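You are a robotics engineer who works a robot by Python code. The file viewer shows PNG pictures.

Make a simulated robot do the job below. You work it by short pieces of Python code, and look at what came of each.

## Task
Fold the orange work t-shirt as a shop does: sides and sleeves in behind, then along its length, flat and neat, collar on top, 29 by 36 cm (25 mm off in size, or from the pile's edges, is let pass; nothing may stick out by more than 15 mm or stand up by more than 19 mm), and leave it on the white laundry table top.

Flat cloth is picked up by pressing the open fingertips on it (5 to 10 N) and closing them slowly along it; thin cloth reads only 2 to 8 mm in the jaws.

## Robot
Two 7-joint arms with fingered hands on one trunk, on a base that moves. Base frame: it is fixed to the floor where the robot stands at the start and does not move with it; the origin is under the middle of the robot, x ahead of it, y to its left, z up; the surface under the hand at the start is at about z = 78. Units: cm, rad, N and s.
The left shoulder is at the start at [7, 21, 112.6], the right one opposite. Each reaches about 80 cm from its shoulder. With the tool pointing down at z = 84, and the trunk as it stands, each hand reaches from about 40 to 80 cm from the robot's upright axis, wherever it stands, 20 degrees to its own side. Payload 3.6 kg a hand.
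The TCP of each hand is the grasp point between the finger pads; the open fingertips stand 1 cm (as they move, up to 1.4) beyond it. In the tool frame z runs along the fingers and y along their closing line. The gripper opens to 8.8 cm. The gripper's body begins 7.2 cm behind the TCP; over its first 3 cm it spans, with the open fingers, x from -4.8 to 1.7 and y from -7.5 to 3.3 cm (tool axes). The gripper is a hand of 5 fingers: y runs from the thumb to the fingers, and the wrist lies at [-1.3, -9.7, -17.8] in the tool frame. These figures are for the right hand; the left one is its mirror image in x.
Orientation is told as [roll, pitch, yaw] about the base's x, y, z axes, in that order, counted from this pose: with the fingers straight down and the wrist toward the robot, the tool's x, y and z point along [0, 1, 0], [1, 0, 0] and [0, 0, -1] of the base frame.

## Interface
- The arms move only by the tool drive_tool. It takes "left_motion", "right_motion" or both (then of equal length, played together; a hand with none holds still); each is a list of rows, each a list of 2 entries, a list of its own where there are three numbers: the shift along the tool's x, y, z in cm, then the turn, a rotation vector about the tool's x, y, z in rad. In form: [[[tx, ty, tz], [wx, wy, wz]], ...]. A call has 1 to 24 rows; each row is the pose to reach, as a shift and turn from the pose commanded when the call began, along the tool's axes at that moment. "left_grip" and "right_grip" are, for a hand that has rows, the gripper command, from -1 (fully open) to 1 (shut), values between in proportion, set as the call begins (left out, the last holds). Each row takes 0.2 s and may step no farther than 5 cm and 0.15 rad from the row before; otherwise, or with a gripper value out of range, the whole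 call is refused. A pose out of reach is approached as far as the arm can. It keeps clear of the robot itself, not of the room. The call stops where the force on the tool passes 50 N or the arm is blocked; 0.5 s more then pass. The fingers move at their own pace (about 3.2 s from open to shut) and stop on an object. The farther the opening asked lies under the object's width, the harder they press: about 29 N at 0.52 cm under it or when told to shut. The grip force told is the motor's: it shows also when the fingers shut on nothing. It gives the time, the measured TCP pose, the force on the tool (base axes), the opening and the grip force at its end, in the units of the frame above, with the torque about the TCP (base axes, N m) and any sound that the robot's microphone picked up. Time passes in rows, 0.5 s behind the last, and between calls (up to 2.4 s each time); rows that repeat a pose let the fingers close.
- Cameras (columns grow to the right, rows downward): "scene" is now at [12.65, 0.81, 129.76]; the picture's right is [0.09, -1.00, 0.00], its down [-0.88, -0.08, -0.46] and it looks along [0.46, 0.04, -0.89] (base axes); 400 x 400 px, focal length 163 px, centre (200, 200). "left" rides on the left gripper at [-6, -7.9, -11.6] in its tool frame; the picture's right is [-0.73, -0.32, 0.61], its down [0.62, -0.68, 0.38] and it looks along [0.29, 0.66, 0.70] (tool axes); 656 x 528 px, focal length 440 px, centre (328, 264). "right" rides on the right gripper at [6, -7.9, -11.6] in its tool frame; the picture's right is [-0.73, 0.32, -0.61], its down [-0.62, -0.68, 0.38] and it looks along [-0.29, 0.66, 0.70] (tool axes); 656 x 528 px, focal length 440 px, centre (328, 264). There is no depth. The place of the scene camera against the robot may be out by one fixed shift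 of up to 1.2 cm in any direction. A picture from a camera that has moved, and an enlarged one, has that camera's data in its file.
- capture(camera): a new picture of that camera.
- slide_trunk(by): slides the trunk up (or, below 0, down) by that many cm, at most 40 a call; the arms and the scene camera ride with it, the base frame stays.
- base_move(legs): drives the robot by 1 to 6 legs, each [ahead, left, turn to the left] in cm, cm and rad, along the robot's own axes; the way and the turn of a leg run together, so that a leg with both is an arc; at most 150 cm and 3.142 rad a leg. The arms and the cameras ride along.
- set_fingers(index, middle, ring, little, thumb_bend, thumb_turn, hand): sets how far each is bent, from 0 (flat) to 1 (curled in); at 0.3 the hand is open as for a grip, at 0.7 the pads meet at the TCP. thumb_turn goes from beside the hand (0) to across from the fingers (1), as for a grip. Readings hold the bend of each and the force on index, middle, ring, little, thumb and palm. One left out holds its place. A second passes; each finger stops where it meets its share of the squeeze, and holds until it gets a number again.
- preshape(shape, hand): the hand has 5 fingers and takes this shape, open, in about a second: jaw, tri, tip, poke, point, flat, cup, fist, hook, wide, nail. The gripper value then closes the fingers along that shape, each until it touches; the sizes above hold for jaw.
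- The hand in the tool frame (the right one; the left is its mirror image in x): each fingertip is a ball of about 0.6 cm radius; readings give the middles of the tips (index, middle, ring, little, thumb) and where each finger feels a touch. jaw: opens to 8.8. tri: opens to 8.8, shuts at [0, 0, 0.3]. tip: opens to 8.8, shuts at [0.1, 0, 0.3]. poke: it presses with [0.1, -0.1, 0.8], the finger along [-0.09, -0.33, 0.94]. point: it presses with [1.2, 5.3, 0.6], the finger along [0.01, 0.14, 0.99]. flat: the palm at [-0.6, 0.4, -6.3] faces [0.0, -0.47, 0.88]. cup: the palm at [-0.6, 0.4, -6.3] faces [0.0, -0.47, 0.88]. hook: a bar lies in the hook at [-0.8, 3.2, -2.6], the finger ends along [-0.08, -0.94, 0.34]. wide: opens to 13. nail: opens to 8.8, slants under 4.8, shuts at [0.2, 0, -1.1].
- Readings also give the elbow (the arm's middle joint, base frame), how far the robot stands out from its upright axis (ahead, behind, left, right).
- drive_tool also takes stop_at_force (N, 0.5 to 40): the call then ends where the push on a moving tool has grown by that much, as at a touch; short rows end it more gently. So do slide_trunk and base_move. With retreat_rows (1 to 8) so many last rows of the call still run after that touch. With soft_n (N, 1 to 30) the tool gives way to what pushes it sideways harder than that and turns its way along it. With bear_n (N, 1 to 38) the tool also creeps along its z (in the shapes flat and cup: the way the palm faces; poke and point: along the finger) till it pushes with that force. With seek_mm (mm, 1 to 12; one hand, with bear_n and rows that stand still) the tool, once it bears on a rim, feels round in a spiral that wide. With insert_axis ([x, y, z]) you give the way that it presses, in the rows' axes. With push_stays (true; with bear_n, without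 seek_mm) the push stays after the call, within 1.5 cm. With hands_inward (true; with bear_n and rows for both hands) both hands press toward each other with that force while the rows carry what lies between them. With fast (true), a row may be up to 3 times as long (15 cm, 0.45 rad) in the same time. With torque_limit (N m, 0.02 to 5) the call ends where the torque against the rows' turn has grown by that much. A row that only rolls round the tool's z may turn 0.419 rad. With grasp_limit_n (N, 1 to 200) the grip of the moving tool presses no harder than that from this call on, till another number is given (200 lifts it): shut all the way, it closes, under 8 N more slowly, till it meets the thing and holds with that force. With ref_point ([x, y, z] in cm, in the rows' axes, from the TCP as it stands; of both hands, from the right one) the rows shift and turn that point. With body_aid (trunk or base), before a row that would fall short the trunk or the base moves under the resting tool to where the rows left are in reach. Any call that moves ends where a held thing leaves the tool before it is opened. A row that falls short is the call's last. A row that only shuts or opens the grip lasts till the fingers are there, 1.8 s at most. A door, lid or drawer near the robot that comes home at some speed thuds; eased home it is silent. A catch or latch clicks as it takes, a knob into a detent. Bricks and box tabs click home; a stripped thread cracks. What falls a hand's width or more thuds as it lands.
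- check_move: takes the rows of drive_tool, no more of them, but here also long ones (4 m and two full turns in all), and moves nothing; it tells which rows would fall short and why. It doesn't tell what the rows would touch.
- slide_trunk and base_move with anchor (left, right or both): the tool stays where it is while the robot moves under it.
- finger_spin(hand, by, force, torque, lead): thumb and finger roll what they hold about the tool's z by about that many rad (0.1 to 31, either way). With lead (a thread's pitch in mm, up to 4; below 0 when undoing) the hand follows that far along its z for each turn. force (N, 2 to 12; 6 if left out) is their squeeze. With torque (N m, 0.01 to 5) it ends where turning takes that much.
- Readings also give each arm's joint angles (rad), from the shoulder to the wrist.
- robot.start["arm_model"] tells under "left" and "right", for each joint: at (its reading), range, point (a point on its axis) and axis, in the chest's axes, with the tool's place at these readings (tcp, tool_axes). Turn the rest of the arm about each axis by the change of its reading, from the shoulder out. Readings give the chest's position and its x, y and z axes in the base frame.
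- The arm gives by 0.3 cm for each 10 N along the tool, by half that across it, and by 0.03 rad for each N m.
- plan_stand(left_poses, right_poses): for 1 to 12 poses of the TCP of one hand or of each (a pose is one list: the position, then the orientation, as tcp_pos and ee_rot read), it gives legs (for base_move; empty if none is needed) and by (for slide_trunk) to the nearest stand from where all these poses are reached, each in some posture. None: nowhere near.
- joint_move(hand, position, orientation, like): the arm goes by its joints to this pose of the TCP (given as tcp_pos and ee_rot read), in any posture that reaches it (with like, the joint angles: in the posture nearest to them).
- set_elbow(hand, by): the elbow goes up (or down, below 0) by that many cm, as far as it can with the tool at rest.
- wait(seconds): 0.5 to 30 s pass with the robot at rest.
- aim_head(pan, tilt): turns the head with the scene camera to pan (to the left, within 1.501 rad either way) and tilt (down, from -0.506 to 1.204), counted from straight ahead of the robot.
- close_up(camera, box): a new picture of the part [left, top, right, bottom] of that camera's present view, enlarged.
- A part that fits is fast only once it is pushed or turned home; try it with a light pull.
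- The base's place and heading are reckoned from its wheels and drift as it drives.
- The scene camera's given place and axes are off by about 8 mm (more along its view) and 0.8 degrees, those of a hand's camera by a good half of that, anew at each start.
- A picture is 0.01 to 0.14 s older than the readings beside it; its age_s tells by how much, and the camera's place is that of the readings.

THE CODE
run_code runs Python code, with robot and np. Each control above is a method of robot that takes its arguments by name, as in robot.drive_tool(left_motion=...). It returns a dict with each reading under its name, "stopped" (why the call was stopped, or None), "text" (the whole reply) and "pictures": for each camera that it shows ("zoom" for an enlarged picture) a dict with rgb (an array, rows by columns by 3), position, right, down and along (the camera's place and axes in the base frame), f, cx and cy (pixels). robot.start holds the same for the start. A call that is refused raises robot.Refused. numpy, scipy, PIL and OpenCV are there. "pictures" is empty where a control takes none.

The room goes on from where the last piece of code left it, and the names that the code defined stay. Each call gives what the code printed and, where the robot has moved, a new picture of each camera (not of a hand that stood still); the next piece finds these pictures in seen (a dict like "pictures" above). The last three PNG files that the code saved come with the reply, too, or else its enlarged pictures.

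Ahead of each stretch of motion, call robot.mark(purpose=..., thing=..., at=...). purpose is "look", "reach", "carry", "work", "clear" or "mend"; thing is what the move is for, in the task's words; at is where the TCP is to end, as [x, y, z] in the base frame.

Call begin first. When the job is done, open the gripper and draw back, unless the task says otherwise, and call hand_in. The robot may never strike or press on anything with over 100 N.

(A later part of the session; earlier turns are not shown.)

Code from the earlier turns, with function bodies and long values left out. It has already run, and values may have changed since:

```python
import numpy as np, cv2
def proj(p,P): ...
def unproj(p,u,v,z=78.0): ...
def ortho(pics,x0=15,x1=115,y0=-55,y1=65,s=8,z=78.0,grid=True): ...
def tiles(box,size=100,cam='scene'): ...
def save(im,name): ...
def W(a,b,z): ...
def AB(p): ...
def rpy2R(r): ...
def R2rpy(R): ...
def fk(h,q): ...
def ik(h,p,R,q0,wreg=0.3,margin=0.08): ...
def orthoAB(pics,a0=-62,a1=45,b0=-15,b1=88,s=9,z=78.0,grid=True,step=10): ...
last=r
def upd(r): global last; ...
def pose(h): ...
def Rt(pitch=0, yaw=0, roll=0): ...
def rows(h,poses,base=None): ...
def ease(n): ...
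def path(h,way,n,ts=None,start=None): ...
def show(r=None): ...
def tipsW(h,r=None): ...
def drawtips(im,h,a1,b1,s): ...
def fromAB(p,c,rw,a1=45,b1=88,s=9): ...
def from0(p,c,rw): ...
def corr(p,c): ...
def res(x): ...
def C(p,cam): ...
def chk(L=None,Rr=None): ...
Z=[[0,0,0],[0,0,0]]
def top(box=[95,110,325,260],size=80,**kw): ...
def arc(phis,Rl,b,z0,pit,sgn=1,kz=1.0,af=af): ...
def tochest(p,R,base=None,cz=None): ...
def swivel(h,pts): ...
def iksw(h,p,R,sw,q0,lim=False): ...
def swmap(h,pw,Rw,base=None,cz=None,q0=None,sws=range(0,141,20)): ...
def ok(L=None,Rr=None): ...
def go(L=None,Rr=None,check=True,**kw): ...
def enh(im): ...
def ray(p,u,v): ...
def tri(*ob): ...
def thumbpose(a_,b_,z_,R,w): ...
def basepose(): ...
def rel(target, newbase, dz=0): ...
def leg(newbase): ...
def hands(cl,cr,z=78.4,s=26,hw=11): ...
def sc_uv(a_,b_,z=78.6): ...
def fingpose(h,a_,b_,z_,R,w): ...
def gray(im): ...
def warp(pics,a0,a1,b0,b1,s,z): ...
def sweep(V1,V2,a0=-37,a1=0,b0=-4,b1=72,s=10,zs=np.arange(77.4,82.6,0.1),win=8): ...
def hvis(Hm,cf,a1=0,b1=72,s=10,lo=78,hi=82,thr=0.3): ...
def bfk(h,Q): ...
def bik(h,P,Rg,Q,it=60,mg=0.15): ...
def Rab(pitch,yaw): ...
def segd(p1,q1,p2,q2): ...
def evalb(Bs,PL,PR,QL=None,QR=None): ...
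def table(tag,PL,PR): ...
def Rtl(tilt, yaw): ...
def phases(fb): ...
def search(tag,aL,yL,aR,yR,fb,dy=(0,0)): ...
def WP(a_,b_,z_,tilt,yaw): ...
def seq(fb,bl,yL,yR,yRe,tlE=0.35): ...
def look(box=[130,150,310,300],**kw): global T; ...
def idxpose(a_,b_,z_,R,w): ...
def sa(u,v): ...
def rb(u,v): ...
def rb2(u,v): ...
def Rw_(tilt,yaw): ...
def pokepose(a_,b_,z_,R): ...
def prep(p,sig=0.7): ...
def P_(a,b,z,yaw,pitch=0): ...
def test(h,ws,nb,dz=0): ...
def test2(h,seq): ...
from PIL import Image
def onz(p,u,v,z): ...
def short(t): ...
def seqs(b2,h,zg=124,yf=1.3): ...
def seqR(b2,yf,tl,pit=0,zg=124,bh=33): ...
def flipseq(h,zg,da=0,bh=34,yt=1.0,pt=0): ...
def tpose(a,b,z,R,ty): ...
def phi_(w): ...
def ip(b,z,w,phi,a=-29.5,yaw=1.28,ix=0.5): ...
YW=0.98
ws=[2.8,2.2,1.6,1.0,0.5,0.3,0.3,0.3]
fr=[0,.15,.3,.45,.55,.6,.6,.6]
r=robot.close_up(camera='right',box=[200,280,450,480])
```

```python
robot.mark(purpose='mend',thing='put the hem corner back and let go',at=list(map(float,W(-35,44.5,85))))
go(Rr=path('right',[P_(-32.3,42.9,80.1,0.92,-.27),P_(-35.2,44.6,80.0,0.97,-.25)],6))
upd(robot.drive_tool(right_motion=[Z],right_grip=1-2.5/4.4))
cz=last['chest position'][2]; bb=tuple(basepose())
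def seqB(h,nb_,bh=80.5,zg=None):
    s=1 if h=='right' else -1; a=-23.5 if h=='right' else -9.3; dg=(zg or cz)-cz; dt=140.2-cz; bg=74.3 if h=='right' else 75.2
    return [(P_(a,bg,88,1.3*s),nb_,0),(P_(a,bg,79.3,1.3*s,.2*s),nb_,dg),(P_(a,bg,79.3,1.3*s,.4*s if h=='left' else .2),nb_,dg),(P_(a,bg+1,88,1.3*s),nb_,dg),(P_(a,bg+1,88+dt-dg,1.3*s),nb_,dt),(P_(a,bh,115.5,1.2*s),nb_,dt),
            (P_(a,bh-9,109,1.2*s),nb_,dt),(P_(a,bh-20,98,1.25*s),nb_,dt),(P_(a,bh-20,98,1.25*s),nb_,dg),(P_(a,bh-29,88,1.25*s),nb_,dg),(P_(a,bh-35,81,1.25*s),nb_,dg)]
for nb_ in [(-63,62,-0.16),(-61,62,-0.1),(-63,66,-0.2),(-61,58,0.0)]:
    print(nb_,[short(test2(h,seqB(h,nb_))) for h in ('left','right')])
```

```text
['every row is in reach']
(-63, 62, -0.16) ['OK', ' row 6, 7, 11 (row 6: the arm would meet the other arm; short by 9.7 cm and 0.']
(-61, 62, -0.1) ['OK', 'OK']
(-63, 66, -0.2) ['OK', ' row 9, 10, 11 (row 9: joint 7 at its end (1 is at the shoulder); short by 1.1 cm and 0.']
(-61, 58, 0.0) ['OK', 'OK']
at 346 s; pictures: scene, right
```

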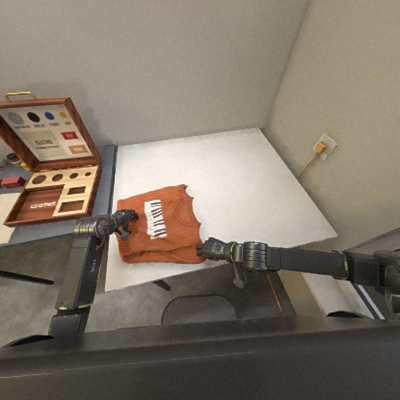

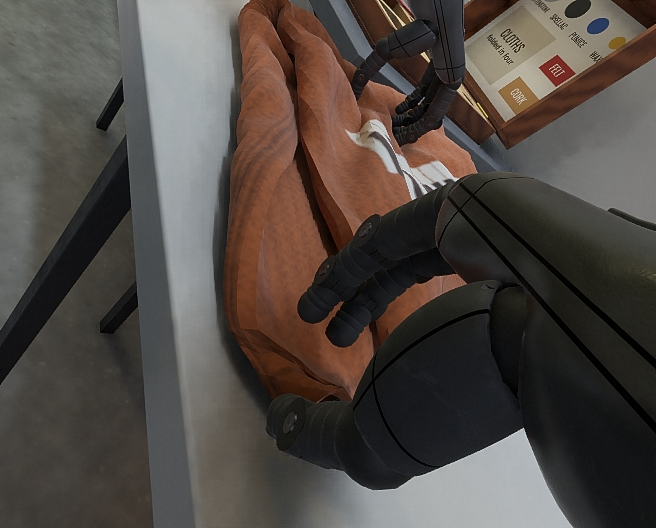

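```python
def both(SL,SR):
    L=[rel(w,n_,d_) for w,n_,d_ in SL]; R_=[rel(w,n_,d_) for w,n_,d_ in SR]
    return [l for l in robot.check_move(left_motion=rows('left',L),right_motion=rows('right',R_))['text'].split('\n') if 'fingertips' not in l and l.strip()]
nb=(-61,60,-0.06)
print(both(seqB('left',nb),seqB('right',nb)))
```

```text
['every row is in reach']
at 346 s; pictures: scene
```

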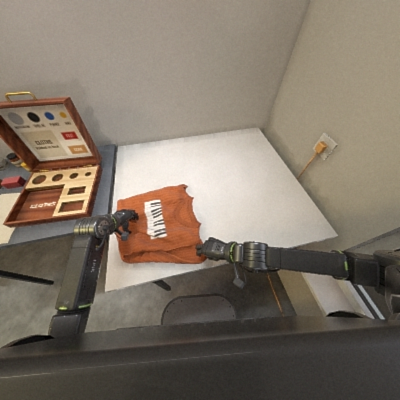

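```python
Lt=rel(P_(-9.3,74.8,87,-1.35,-.15),nb); Rtg=rel(P_(-23.5,73.8,87,1.3,.15),nb)
robot.mark(purpose='mend',thing='fold of the shirt, to turn it back over',at=list(map(float,W(-9.3,74.8,87))))
Lp=path('left',[P_(-16,70.2,84.5,-0.5),Lt],13,ts=[0,.25,1]); Rp=path('right',[P_(-35,44.2,85.5,1.0,-.2),Rtg],13,ts=[0,.25,1])
go(Lp,Rp,left_grip=1-4.2/4.4)
upd(robot.base_move(legs=[leg(nb)]))
upd(robot.preshape(shape='jaw',hand='right')); show()
look([110,150,290,300],b0=30,b1=84,s=16,z=80)
hands((-9,73),(-23,73),z=79.5,s=32,hw=8)
```

```text
['every row is in reach']
t 349.7 stopped: None base [-60.72  59.95] -0.054 chest z 123.07
left ab [-14.37  82.42  83.63] rpy [-0.    0.   -0.39] F [ 0.28  0.15 -0.7 ] w 4.07 g 0.0 ff [0.0, 0.0, 0.0, 0.1, 0.1, 0.0] elbow [-51.06  90.54  93.9 ]
   q [-0.066, 0.321, 0.052, 2.002, -2.644, 1.302, 2.908] tips [[-0.44, 2.71, 0.36], [0.88, 2.73, 0.26], [2.36, 2.91, 0.0], [3.61, 2.89, -1.0], [-0.03, -2.72, 0.28]]
right ab [-30.46  54.56  85.05] rpy [ 0.  -0.2  1.1] F [-1.2   1.12  1.4 ] w 8.48 g 0.0 ff [0.0, 0.0, 0.0, 0.0, 0.0, 0.0] elbow [-44.28  15.13 106.5 ]
   q [0.613, 0.935, -1.459, 2.29, -2.716, 0.632, -2.765] tips [[0.48, 4.96, 0.18], [-0.95, 4.93, 0.29], [-2.35, 4.2, 0.2], [-3.62, 3.93, -1.23], [-0.04, -5.01, 0.06]]
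at 350 s; pictures: scene, right, left, o.png, h.png
```

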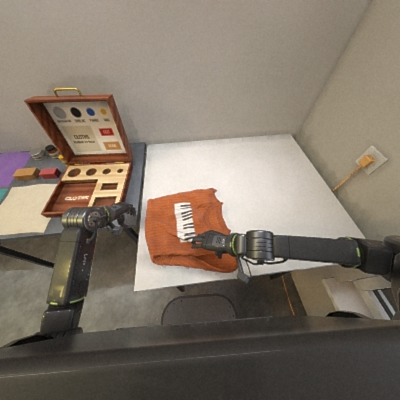

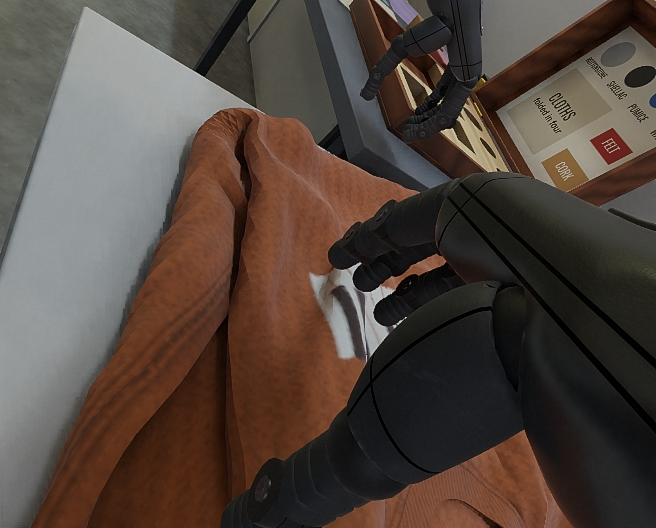

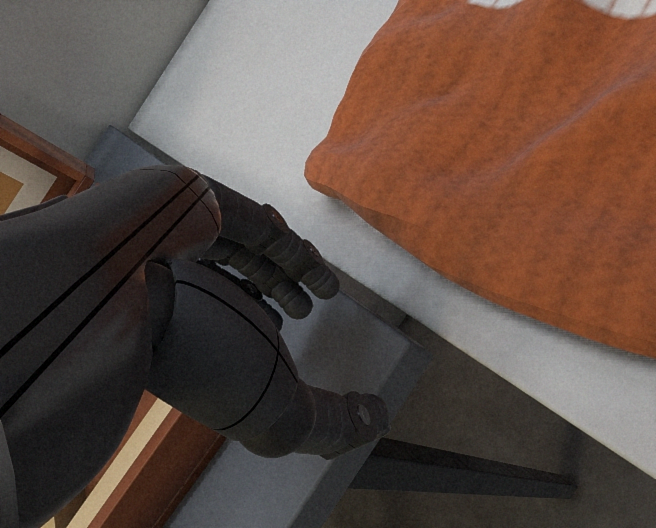

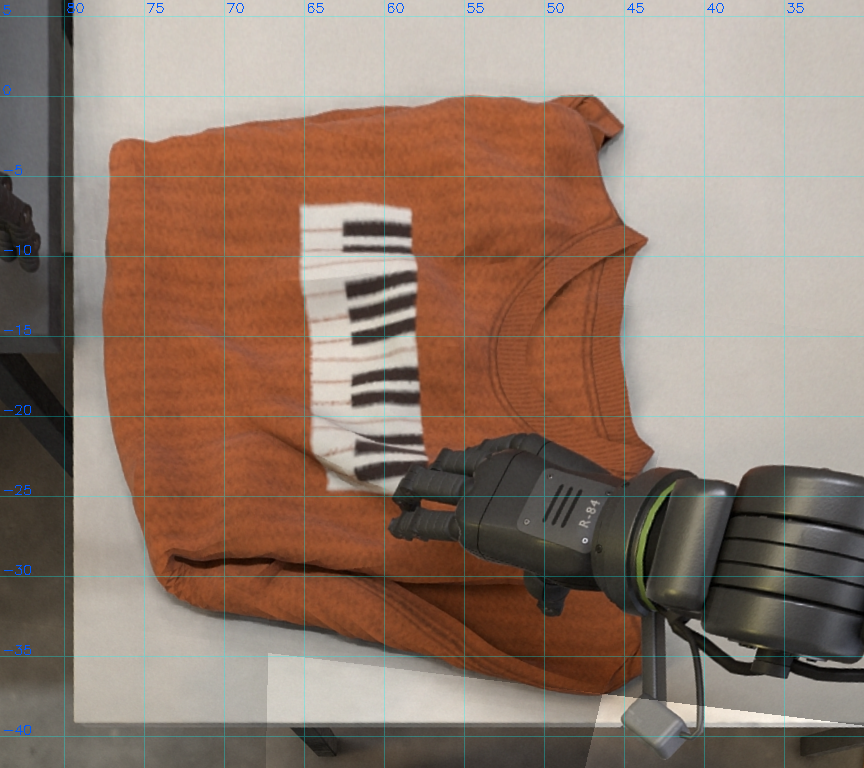

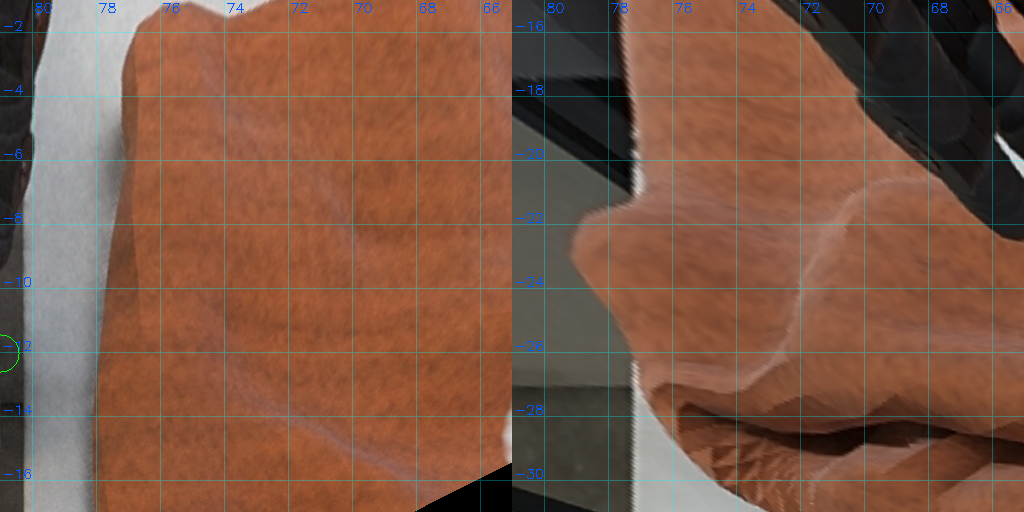

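```python
def go(L=None,Rr=None,check=True,**kw):
    if check and not ok(L,Rr): raise RuntimeError('check failed; nothing moved')
    if L: kw['left_motion']=rows('left',L)
    if Rr: kw['right_motion']=rows('right',Rr)
    r=upd(robot.drive_tool(**kw))
    if r['stopped']:
        print('STOPPED:',r['stopped'])
        if 'stop_at_force' not in kw: show(); raise RuntimeError('stopped')
    for h,P in (('left',L),('right',Rr)):
        if P and not r['stopped'] and 'bear_n' not in kw:
            e=np.linalg.norm(pose(h)[0]-P[-1][0])
            if e>1.0: show(); raise RuntimeError('%s ended %.1f cm off'%(h,e))
    return r
Lp=path('left',[P_(-13,80.5,85.8,-0.75,-.03),P_(-9.3,75.6,86.5,-1.35,-.15)],13,ts=[0,.38,1]); Rp=path('right',[P_(-27.5,63,87.5,1.2,-.05),P_(-23.3,74.3,86.5,1.35,.15)],13,ts=[0,.42,1])
go(Lp,Rp,right_grip=1-4.2/4.4); show()
hands((-9,74),(-23,74),z=79.5,s=32,hw=8)
```

```text
['every row is in reach']
t 353.2 stopped: None base [-60.72  59.95] -0.054 chest z 123.05
left ab [-9.32 75.67 86.5 ] rpy [-0.   -0.15 -1.35] F [-0.11  0.69 -0.9 ] w 4.07 g 0.1 ff [0.1, 0.0, 0.1, 0.0, 0.0, 0.0] elbow [-38.43  98.12 101.9 ]
   q [0.45, 0.677, -0.499, 1.557, -1.705, 1.199, 2.133] tips [[-0.44, 2.71, 0.36], [0.88, 2.73, 0.26], [2.36, 2.91, 0.0], [3.61, 2.89, -1.0], [-0.03, -2.72, 0.28]]
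right ab [-23.35  74.36  86.5 ] rpy [-0.    0.15  1.35] F [-1.05  0.84  0.7 ] w 4.19 g 0.1 ff [0.1, 0.0, 0.0, 0.0, 0.1, 0.1] elbow [-27.08  38.47 110.1 ]
   q [1.145, 0.052, -1.688, 1.616, -2.128, 0.977, -2.89] tips [[0.45, 2.7, 0.35], [-0.87, 2.67, 0.32], [-2.32, 2.79, 0.03], [-3.65, 2.86, -0.98], [0.0, -2.86, 0.32]]
["left joints allow a turn about the tool's z of: [3.84, -1.047]", "right joints allow a turn about the tool's z of: [1.396, 0.0]"]
at 353 s; pictures: scene, right, left, h.png
```

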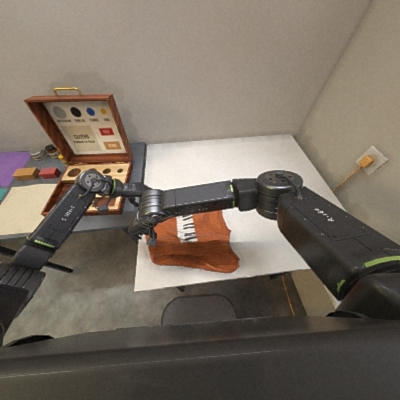

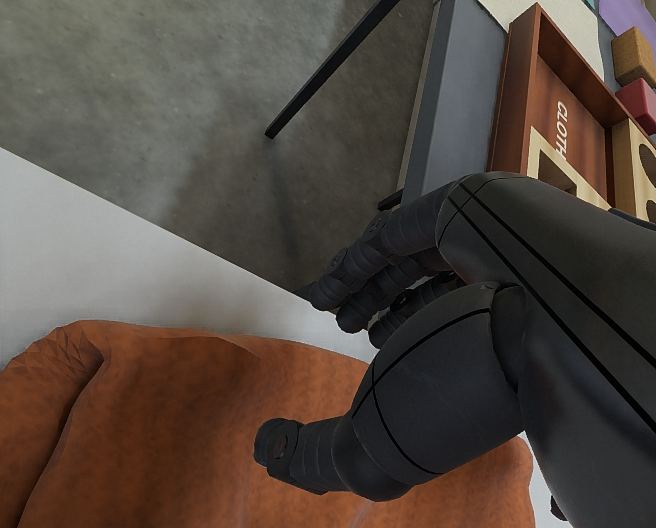

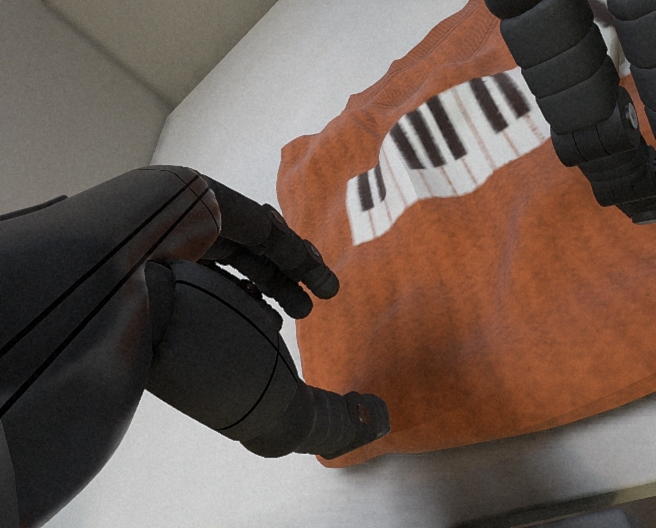

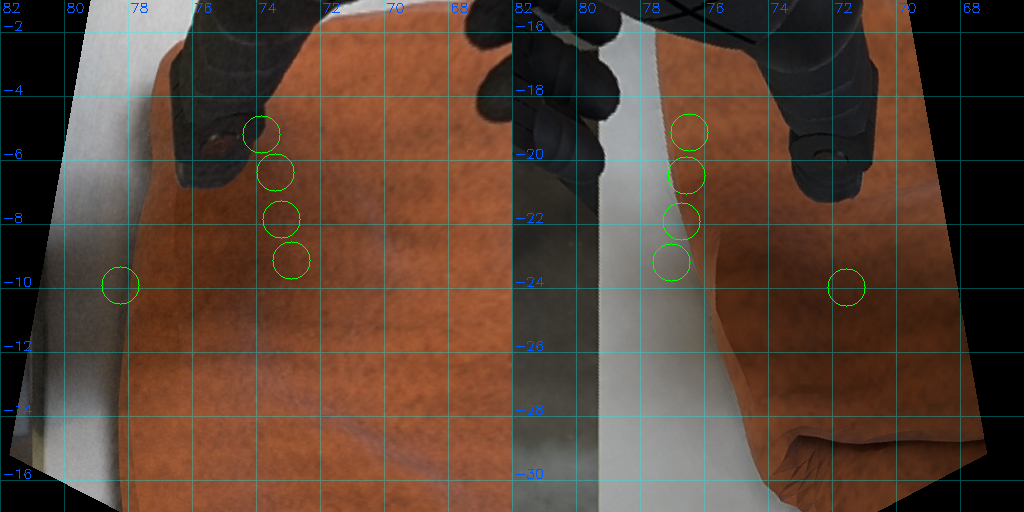

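```python
robot.mark(purpose='mend',thing='pinch the fold of the shirt',at=list(map(float,W(-9.3,76.2,79.5))))
go(path('left',[P_(-9.3,76.2,82.5,-1.38,-.14),P_(-9.3,76.2,79.75,-1.38,-.14)],7),path('right',[P_(-23.3,75.3,82.5,1.35,.12),P_(-23.3,75.3,79.75,1.35,.12)],7),right_grip=1-4.7/4.4)
upd(robot.drive_tool(left_motion=[Z]*6,right_motion=[Z]*6,bear_n=5)); show()
for h in ('left','right'): print(h,[np.round(AB(t),2) for t in tipsW(h)[[0,1,4]]])
```

```text
['every row is in reach']
t 356.5 stopped: None base [-60.71  59.95] -0.054 chest z 123.0
left ab [-9.31 76.19 79.42] rpy [-0.   -0.14 -1.38] F [0.08 0.72 4.4 ] w 4.07 g 0.1 ff [0.0, 0.1, 0.0, 0.0, 3.8, 0.0] elbow [-38.3   96.11 100.3 ]
   q [0.435, 0.6, -0.539, 1.333, -1.689, 1.143, 1.906] tips [[-0.44, 2.71, 0.36], [0.9, 2.67, 0.45], [2.36, 2.91, 0.0], [3.61, 2.89, -1.0], [-0.03, -2.72, 0.28]]
right ab [-23.32  75.17  79.34] rpy [0.   0.12 1.35] F [-1.32 -0.02  2.8 ] w 4.68 g 0.0 ff [1.5, 0.1, 0.0, 0.0, 0.0, 0.1] elbow [-28.66  40.04 107.  ]
   q [1.042, 0.002, -1.78, 1.424, -2.171, 0.798, -2.96] tips [[0.47, 2.92, 0.23], [-0.92, 2.89, 0.26], [-2.31, 2.9, 0.04], [-3.75, 3.09, -1.0], [-0.01, -3.04, 0.27]]
["left joints allow a turn about the tool's z of: [1.571, -1.047]", "right joints allow a turn about the tool's z of: [1.047, 0.0]"]
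left [array([-9.24, 73.43, 79.44]), array([-7.92, 73.7 , 79.35]), array([-9.84, 78.79, 78.76])]
right [array([-23.17,  78.07,  78.75]), array([-21.82,  77.74,  78.72]), array([-23.97,  72.19,  79.45])]
at 357 s; pictures: scene, right, left
```

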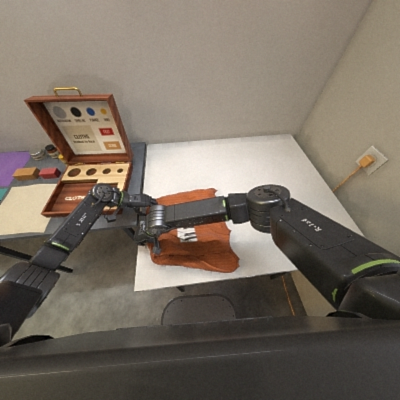

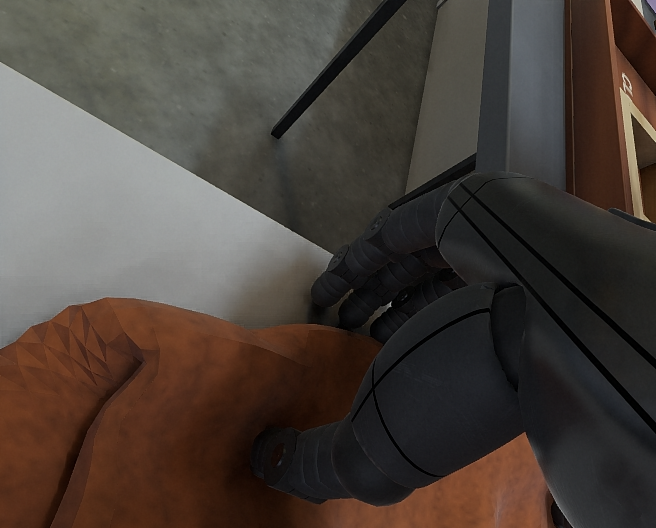

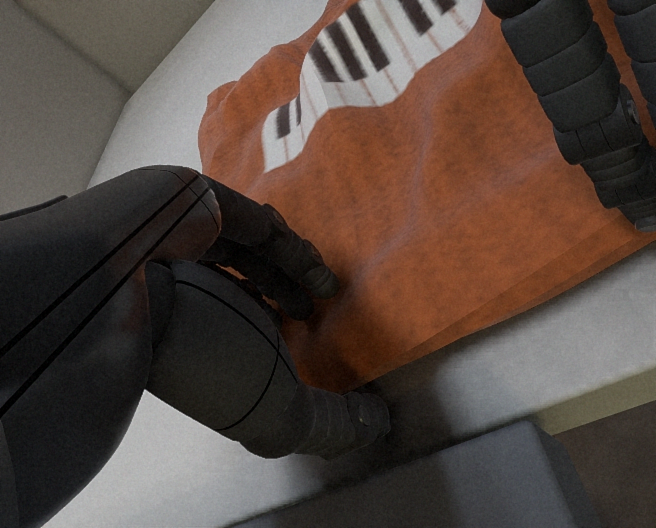

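```python
def pinch_rows(h,inner,dz,yaw,w0,wend=0.6,n=10,give=0.0,cap=0.42):
    T=tipsW(h); P0=T[0] if inner=='fingers' else T[4]; out=[]
    sx=1 if h=='right' else -1
    for k in range(n):
        w=max(wend,w0-0.9-0.55*k); phi=min(cap,np.arcsin(dz/(w+1.35)))
        if inner=='fingers': R=Rt(-phi,yaw); t=np.array([0.48*sx,w/2+0.65,0.35]); d=-R[:,1]
        else: R=Rt(phi,yaw); t=np.array([0,-w/2-0.7,0.28]); d=R[:,1]
        d=d*np.array([1,1,0]); out.append((P0+give*d*(w0-w)/(w0-wend)-R@t-np.array([0,0,0.04]),R))
    return out
Lp=pinch_rows('left','fingers',0.70,-1.38,4.07,give=.5); Rp=pinch_rows('right','thumb',0.72,1.28,4.68,give=.5,cap=.35)
go(Lp,Rp,left_grip=1,right_grip=1,grasp_limit_n=11); show()
```

```text
['every row is in reach']
t 359.6 stopped: None base [-60.71  59.94] -0.054 chest z 123.04
left ab [-8.98 74.89 79.53] rpy [ 0.01 -0.37 -1.39] F [0.38 0.16 6.4 ] w 0.0 g 11.2 ff [0.0, 0.0, 0.0, 0.0, 2.8, 0.1] elbow [-39.2   94.85  99.1 ]
   q [0.384, 0.541, -0.431, 1.223, -1.478, 1.141, 1.66] tips [[-0.66, 0.32, 0.32], [0.97, 0.48, 0.32], [2.37, 0.04, 0.02], [3.53, 0.1, -0.98], [-0.01, -1.14, 0.29]]
right ab [-23.52  73.66  79.32] rpy [-0.    0.34  1.28] F [0.26 0.85 3.3 ] w 0.0 g 11.4 ff [0.0, 0.0, 0.1, 0.0, 0.0, 0.1] elbow [-28.77  42.55 107.3 ]
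   q [1.042, -0.079, -1.751, 1.346, -2.138, 1.047, -2.922] tips [[0.16, 0.28, 0.27], [-0.96, 0.16, 0.56], [-2.4, 0.01, 0.11], [-3.68, 0.12, -1.2], [-0.21, -1.01, 0.37]]
["left joints allow a turn about the tool's z of: [3.665, -1.396]", "right joints allow a turn about the tool's z of: [1.047, 0.0]"]
at 360 s; pictures: scene, right, left
```

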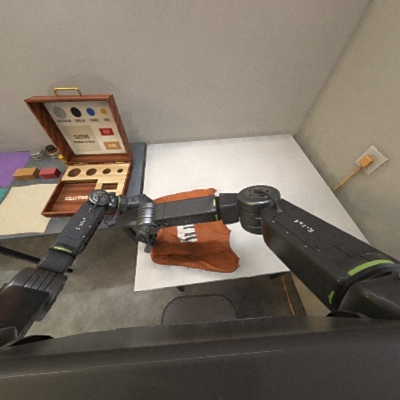

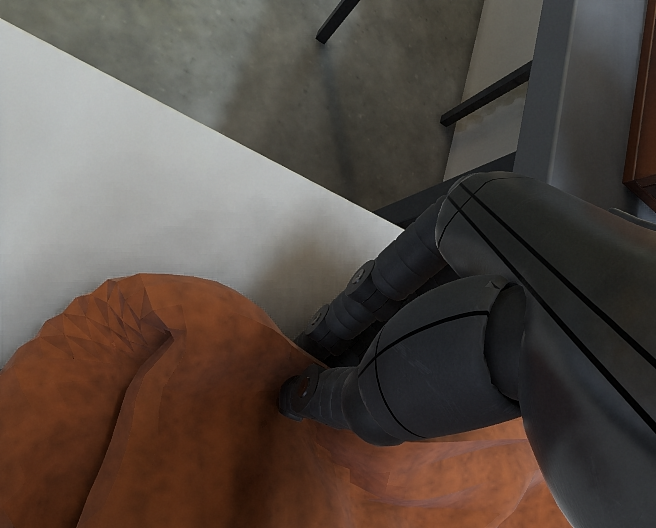

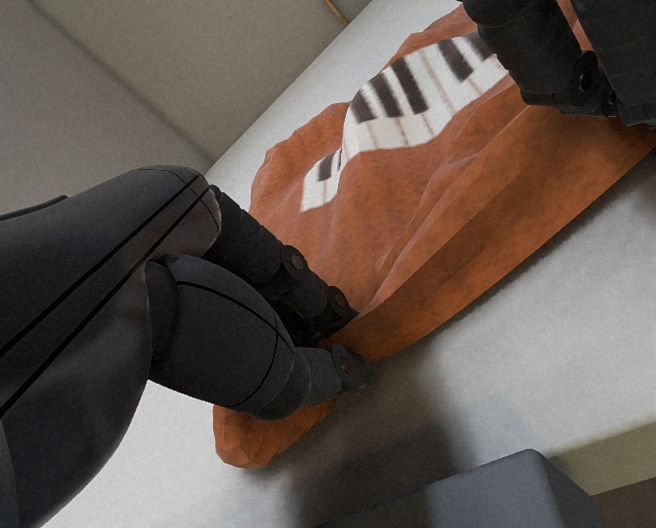

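```python
robot.mark(purpose='mend',thing='lift the shirt to turn it back over',at=list(map(float,W(-8.9,76.5,105))))
go(path('left',[P_(-8.9,76.3,88,-1.38,-.1)],7),path('right',[P_(-23.7,76.3,88,1.3,.1)],7)); print(last['left_grasp_force'],last['right_grasp_force'])
if min(last['left_grasp_force'],last['right_grasp_force'])>7:
    upd(robot.slide_trunk(by=17))
show()
r=robot.close_up(camera='scene',box=[115,160,255,300]); im=Image.fromarray(r['pictures']['zoom']['rgb']); im.resize((im.width*2,im.height*2),Image.BICUBIC).save('z.png')
```

```text
['every row is in reach']
10.4 11.5
t 364.8 stopped: None base [-60.72  59.95] -0.054 chest z 140.02
left ab [ -8.87  76.24 104.6 ] rpy [-0.01 -0.09 -1.38] F [-0.59 -0.1  -1.2 ] w 0.0 g 10.6 ff [0.0, 0.1, 0.1, 0.0, 0.2, 0.0] elbow [-36.87  99.09 120.8 ]
   q [0.55, 0.728, -0.609, 1.548, -1.672, 1.211, 2.166] tips [[-0.69, 0.22, 0.41], [1.02, 0.25, 0.41], [2.37, 0.04, 0.02], [3.53, 0.1, -0.98], [-0.11, -1.07, 0.25]]
right ab [-23.63  76.29 104.84] rpy [0.  0.1 1.3] F [-0.1   0.59 -0.1 ] w 0.0 g 10.9 ff [0.0, 0.0, 0.1, 0.0, 0.0, 0.1] elbow [-27.9   39.15 125.4 ]
   q [1.077, 0.031, -1.602, 1.632, -2.222, 1.03, -2.845] tips [[0.16, 0.28, 0.27], [-0.96, 0.16, 0.56], [-2.35, -0.07, 0.17], [-3.68, 0.12, -1.2], [-0.21, -1.01, 0.37]]
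at 365 s; pictures: scene, right, left, z.png
```

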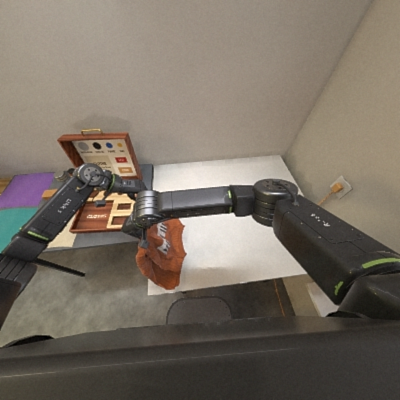

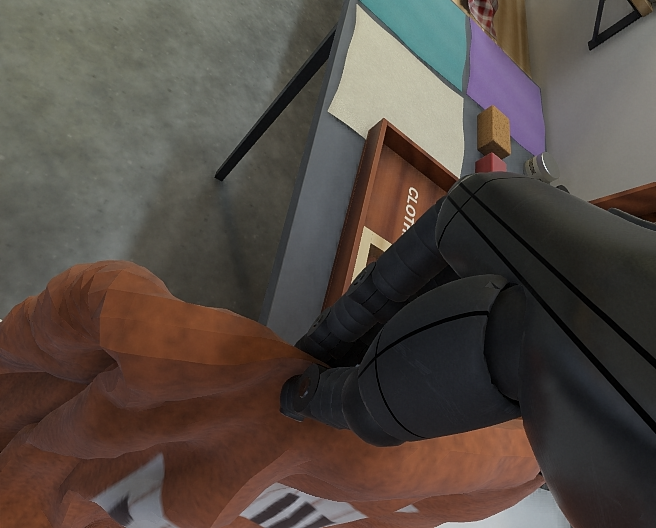

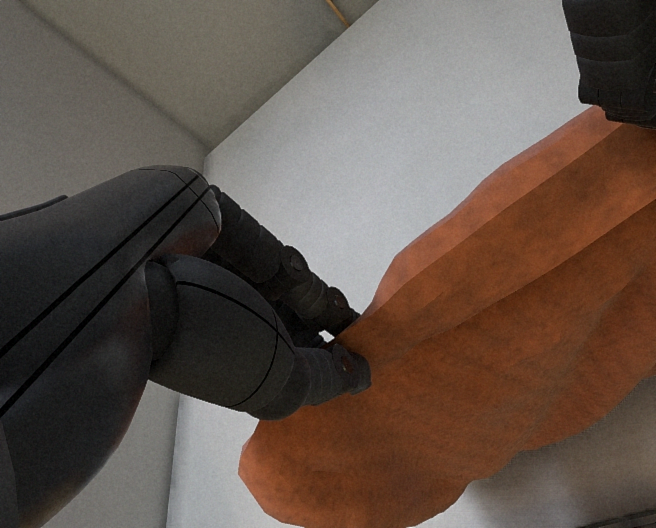

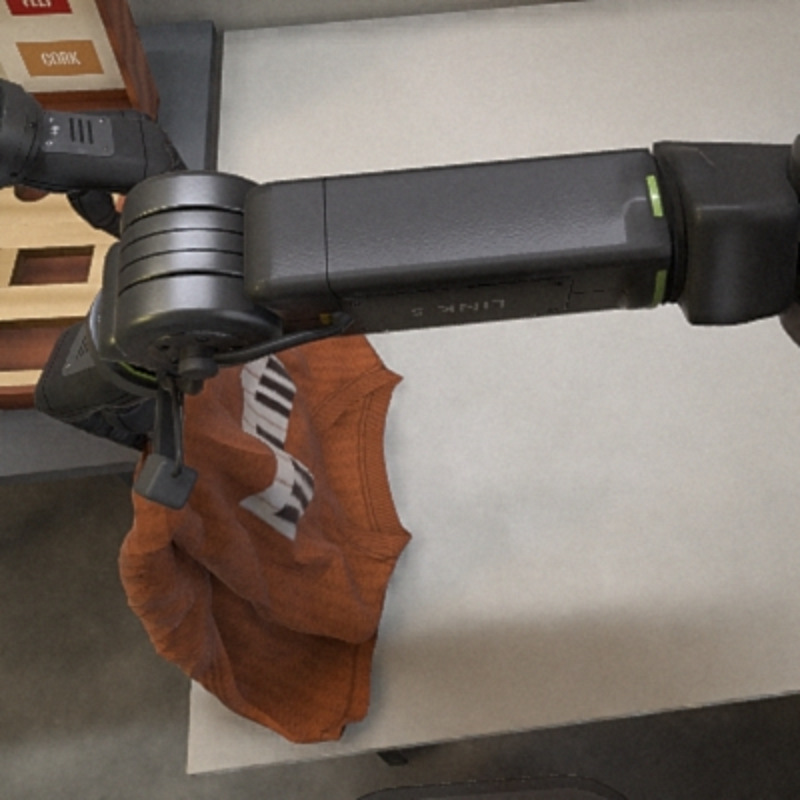

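```python
go(path('left',[P_(-8.3,79.3,116.3,-1.3,-.0)],8),path('right',[P_(-23.3,79.5,116.3,1.25,.0)],8)); show()
r=robot.close_up(camera='scene',box=[95,160,235,300]); im=Image.fromarray(r['pictures']['zoom']['rgb']); im.resize((im.width*2,im.height*2),Image.BICUBIC).save('z.png')
```

```text
['every row is in reach']
t 368.1 stopped: None base [-60.72  59.95] -0.054 chest z 140.1
left ab [ -8.31  79.29 116.37] rpy [-0.  -0.  -1.3] F [-1.79 -0.2  -1.8 ] w 0.0 g 10.9 ff [0.0, 0.1, 0.0, 0.0, 0.0, 0.0] elbow [-34.86 104.09 130.4 ]
   q [0.939, 0.983, -0.897, 1.716, -1.494, 1.22, 2.457] tips [[-0.69, 0.22, 0.41], [1.02, 0.25, 0.41], [2.37, 0.04, 0.02], [3.53, 0.1, -0.98], [-0.11, -1.07, 0.25]]
right ab [-23.31  79.48 116.4 ] rpy [0.   0.   1.25] F [0.2  0.64 0.2 ] w 0.0 g 11.1 ff [0.0, 0.1, 0.0, 0.0, 0.0, 0.0] elbow [-25.5   40.56 131.4 ]
   q [1.272, -0.019, -1.491, 1.737, -2.124, 1.11, -2.683] tips [[0.16, 0.28, 0.27], [-0.96, 0.16, 0.56], [-2.35, -0.07, 0.17], [-3.68, 0.12, -1.2], [-0.21, -1.01, 0.37]]
["left joints allow a turn about the tool's z of: [1.047, -0.349]", "right joints allow a turn about the tool's z of: [1.222, -0.175]"]
at 368 s; pictures: scene, right, left, z.png
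```

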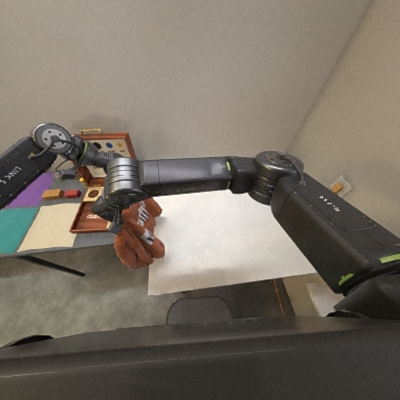

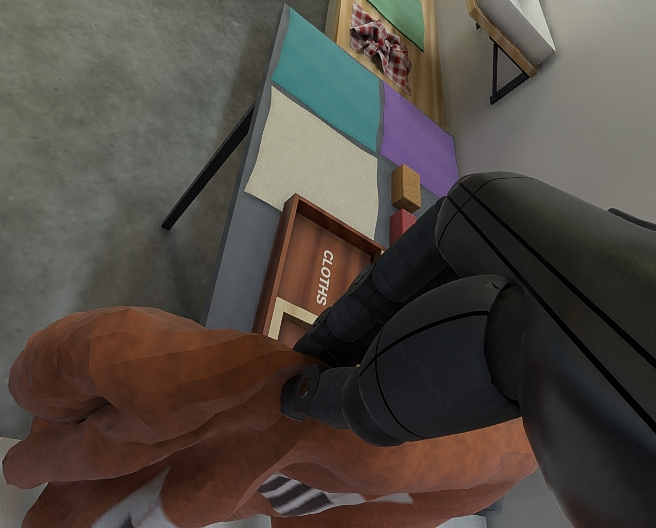

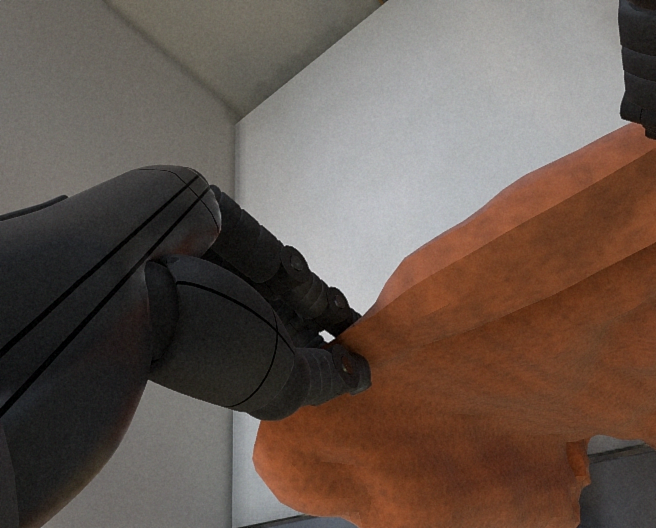

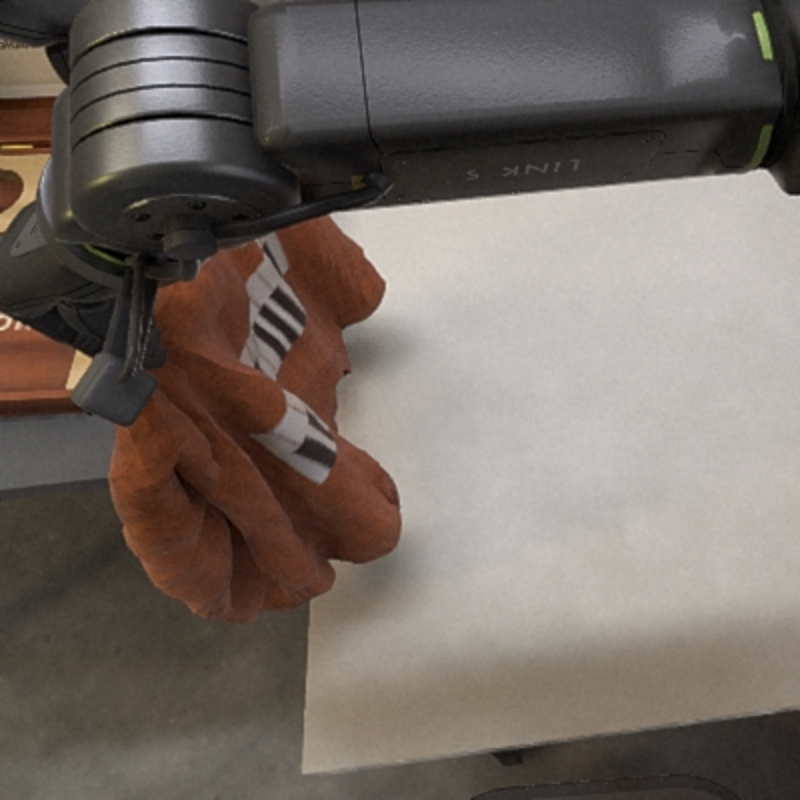

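```python
robot.mark(purpose='mend',thing='lay the shirt down hem half up',at=list(map(float,W(-8.3,59,99.5))))
Lp=path('left',[P_(-8.3,73.8,114,-1.33,0),P_(-8.3,67,107.5,-1.35,0.03),P_(-8.3,59,99.5,-1.35,.08)],16,ts=[0,.25,.6,1])
Rp=path('right',[P_(-23.2,74,114,1.25,0),P_(-23.2,67.2,107.5,1.25,-.03),P_(-23.2,59.2,99.5,1.25,-.08)],16,ts=[0,.25,.6,1])
go(Lp,Rp); show()
r=robot.close_up(camera='scene',box=[115,160,255,300]); im=Image.fromarray(r['pictures']['zoom']['rgb']); im.resize((im.width*2,im.height*2),Image.BICUBIC).save('z.png')
```

```text
['every row is in reach']
t 372.6 stopped: None base [-60.72  59.95] -0.054 chest z 139.97
left ab [-8.39 59.   99.55] rpy [-0.    0.08 -1.36] F [-0.99 -0.16 -1.  ] w 0.0 g 11.3 ff [0.0, 0.1, 0.0, 0.1, 0.0, 0.0] elbow [-28.86  88.76 121.9 ]
   q [0.869, 0.394, -1.178, 1.351, -1.929, 1.0, 2.602] tips [[-0.69, 0.22, 0.41], [1.02, 0.25, 0.41], [2.37, 0.04, 0.02], [3.53, 0.1, -0.98], [-0.11, -1.07, 0.25]]
right ab [-23.19  59.18  99.56] rpy [ 0.   -0.08  1.25] F [0.25 0.95 0.7 ] w 0.0 g 11.0 ff [0.0, 0.1, 0.1, 0.0, 0.1, 0.1] elbow [-31.87  22.17 128.4 ]
   q [1.157, 0.607, -1.895, 1.944, -2.396, 0.508, -2.761] tips [[0.16, 0.28, 0.27], [-0.96, 0.16, 0.56], [-2.35, -0.07, 0.17], [-3.68, 0.12, -1.2], [-0.21, -1.01, 0.37]]
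["left joints allow a turn about the tool's z of: [0.873, -0.524]", "right joints allow a turn about the tool's z of: [0.524, -0.349]"]
at 373 s; pictures: scene, right, left, z.png
```

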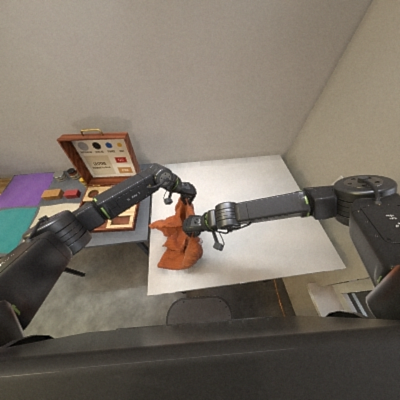

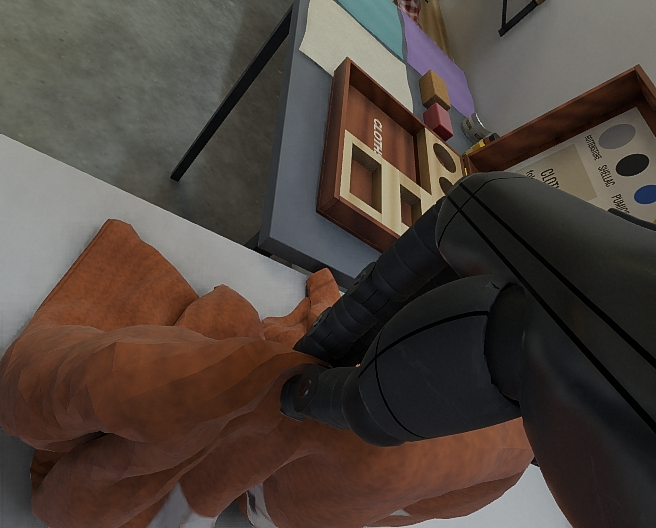

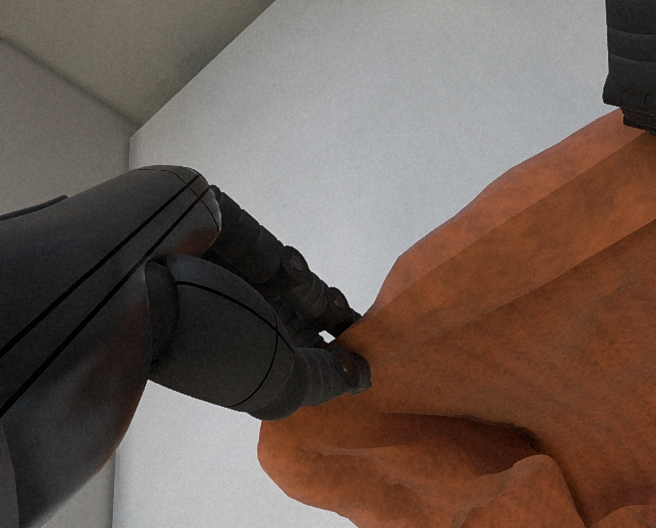

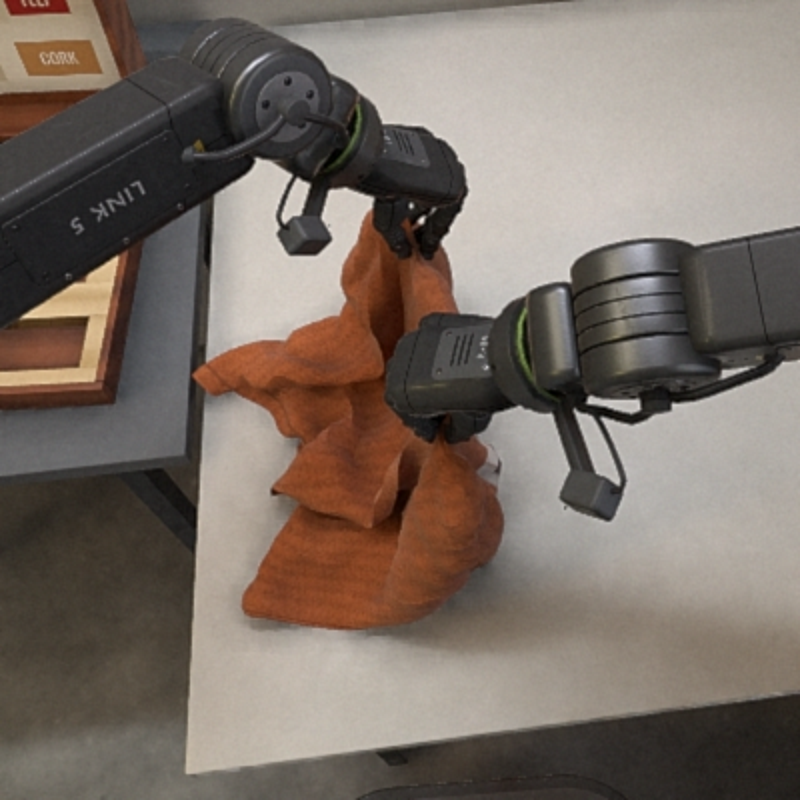

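```python
go(path('left',[P_(-8.3,52,93,-1.3,.1)],6),path('right',[P_(-23.2,52.2,93,1.15,-.1)],6))
upd(robot.slide_trunk(by=-15,anchor='both')); print(last['stopped'],last['chest position'])
Lp=path('left',[P_(-8.3,46,87,-1.25,.12),P_(-8.3,41.5,81.5,-1.25,.15)],9,ts=[0,.53,1])
Rp=path('right',[P_(-23.2,46.2,87,1.1,-.12),P_(-23.2,41.7,81.5,1.05,-.15)],9,ts=[0,.53,1])
go(Lp,Rp); show()
look([130,150,300,300],b0=30,b1=84,s=16,z=80)
```

```text
['every row is in reach']
None [5.98, 40.51, 125.12]
['every row is in reach']
t 379.4 stopped: None base [-60.71  59.95] -0.054 chest z 125.1
left ab [-8.28 41.43 81.35] rpy [-0.01  0.15 -1.25] F [-1.61 -0.07 -0.1 ] w 0.0 g 10.9 ff [0.0, 0.1, 0.0, 0.1, 0.1, 0.0] elbow [-28.24  68.59 110.6 ]
   q [1.033, -0.262, -1.447, 0.545, -1.848, 0.805, 2.684] tips [[-0.69, 0.22, 0.41], [1.02, 0.25, 0.41], [2.37, 0.04, 0.02], [3.53, 0.1, -0.98], [-0.11, -1.07, 0.25]]
right ab [-23.27  41.69  81.47] rpy [-0.   -0.15  1.05] F [1.45 1.66 1.4 ] w 0.0 g 11.0 ff [0.0, 0.0, 0.1, 0.0, 0.0, 0.1] elbow [-41.01  12.53 117.1 ]
   q [1.173, 1.054, -2.065, 1.929, -2.395, 0.113, -2.89] tips [[0.16, 0.28, 0.27], [-0.92, 0.28, 0.5], [-2.52, 0.04, 0.07], [-3.68, 0.12, -1.2], [-0.21, -1.01, 0.37]]
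["left joints allow a turn about the tool's z of: [0.0, -0.175]", "right joints allow a turn about the tool's z of: [0.0, -0.175]"]
at 379 s; pictures: scene, right, left, o.png
```

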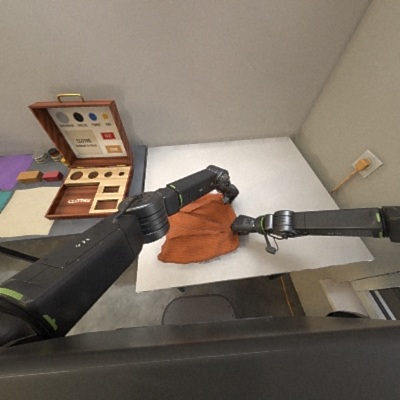

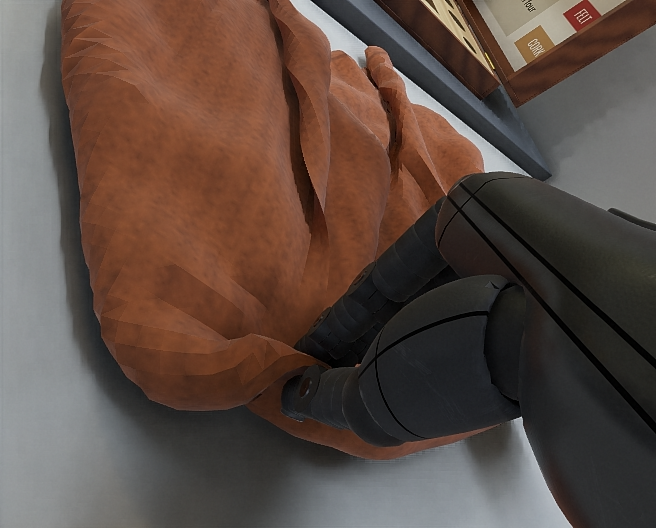

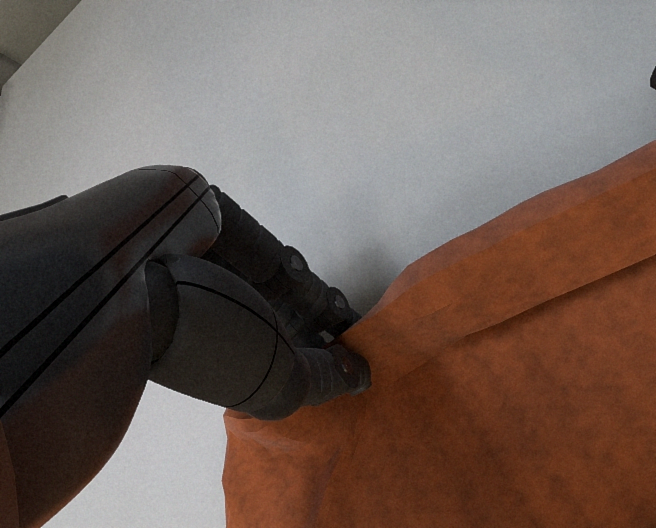

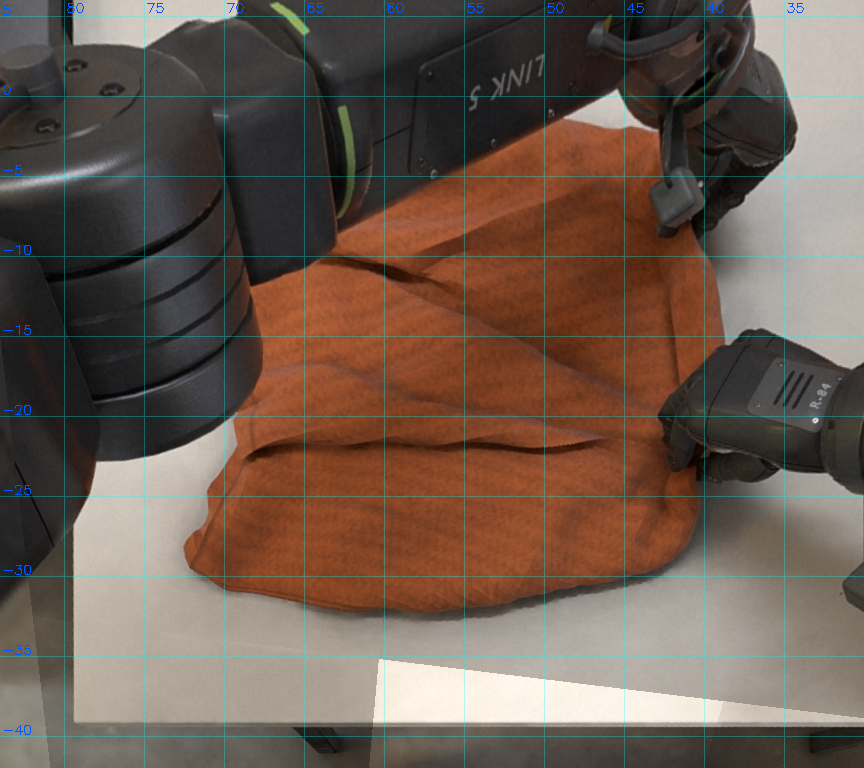

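```python
robot.mark(purpose='clear',thing='let go of the fold',at=list(map(float,W(-8.3,42,87))))
upd(robot.drive_tool(left_motion=[Z],right_motion=[Z],left_grip=1-2.6/4.4,right_grip=1-2.6/4.4))
Lp=path('left',[P_(-8.5,42.5,87,-1.2,.1),P_(-9,60,92,-1.05,0),P_(-8,78,90,-0.9,0)],15,ts=[0,.25,.62,1])
Rp=path('right',[P_(-23.5,41.3,87,1.05,-.1),P_(-27,40,90,1.0,0)],15,ts=[0,.25,1])
robot.mark(purpose='mend',thing='hem corners, to open the shirt again',at=list(map(float,W(-8,78,90))))
go(Lp,Rp); show()
look([130,150,300,300],b0=30,b1=84,s=16,z=80)
```

```text
['every row is in reach']
Traceback (most recent call last):
  File "code172", line 6, in <module>
    go(Lp,Rp); show()
    ~~^^^^^^^
  File "code165", line 5, in go
    r=upd(robot.drive_tool(**kw))
          ~~~~~~~~~~~~~~~~^^^^^^
Refused: row 8 steps farther than a row can; nothing moved
at 381 s; pictures: scene, right, left
```

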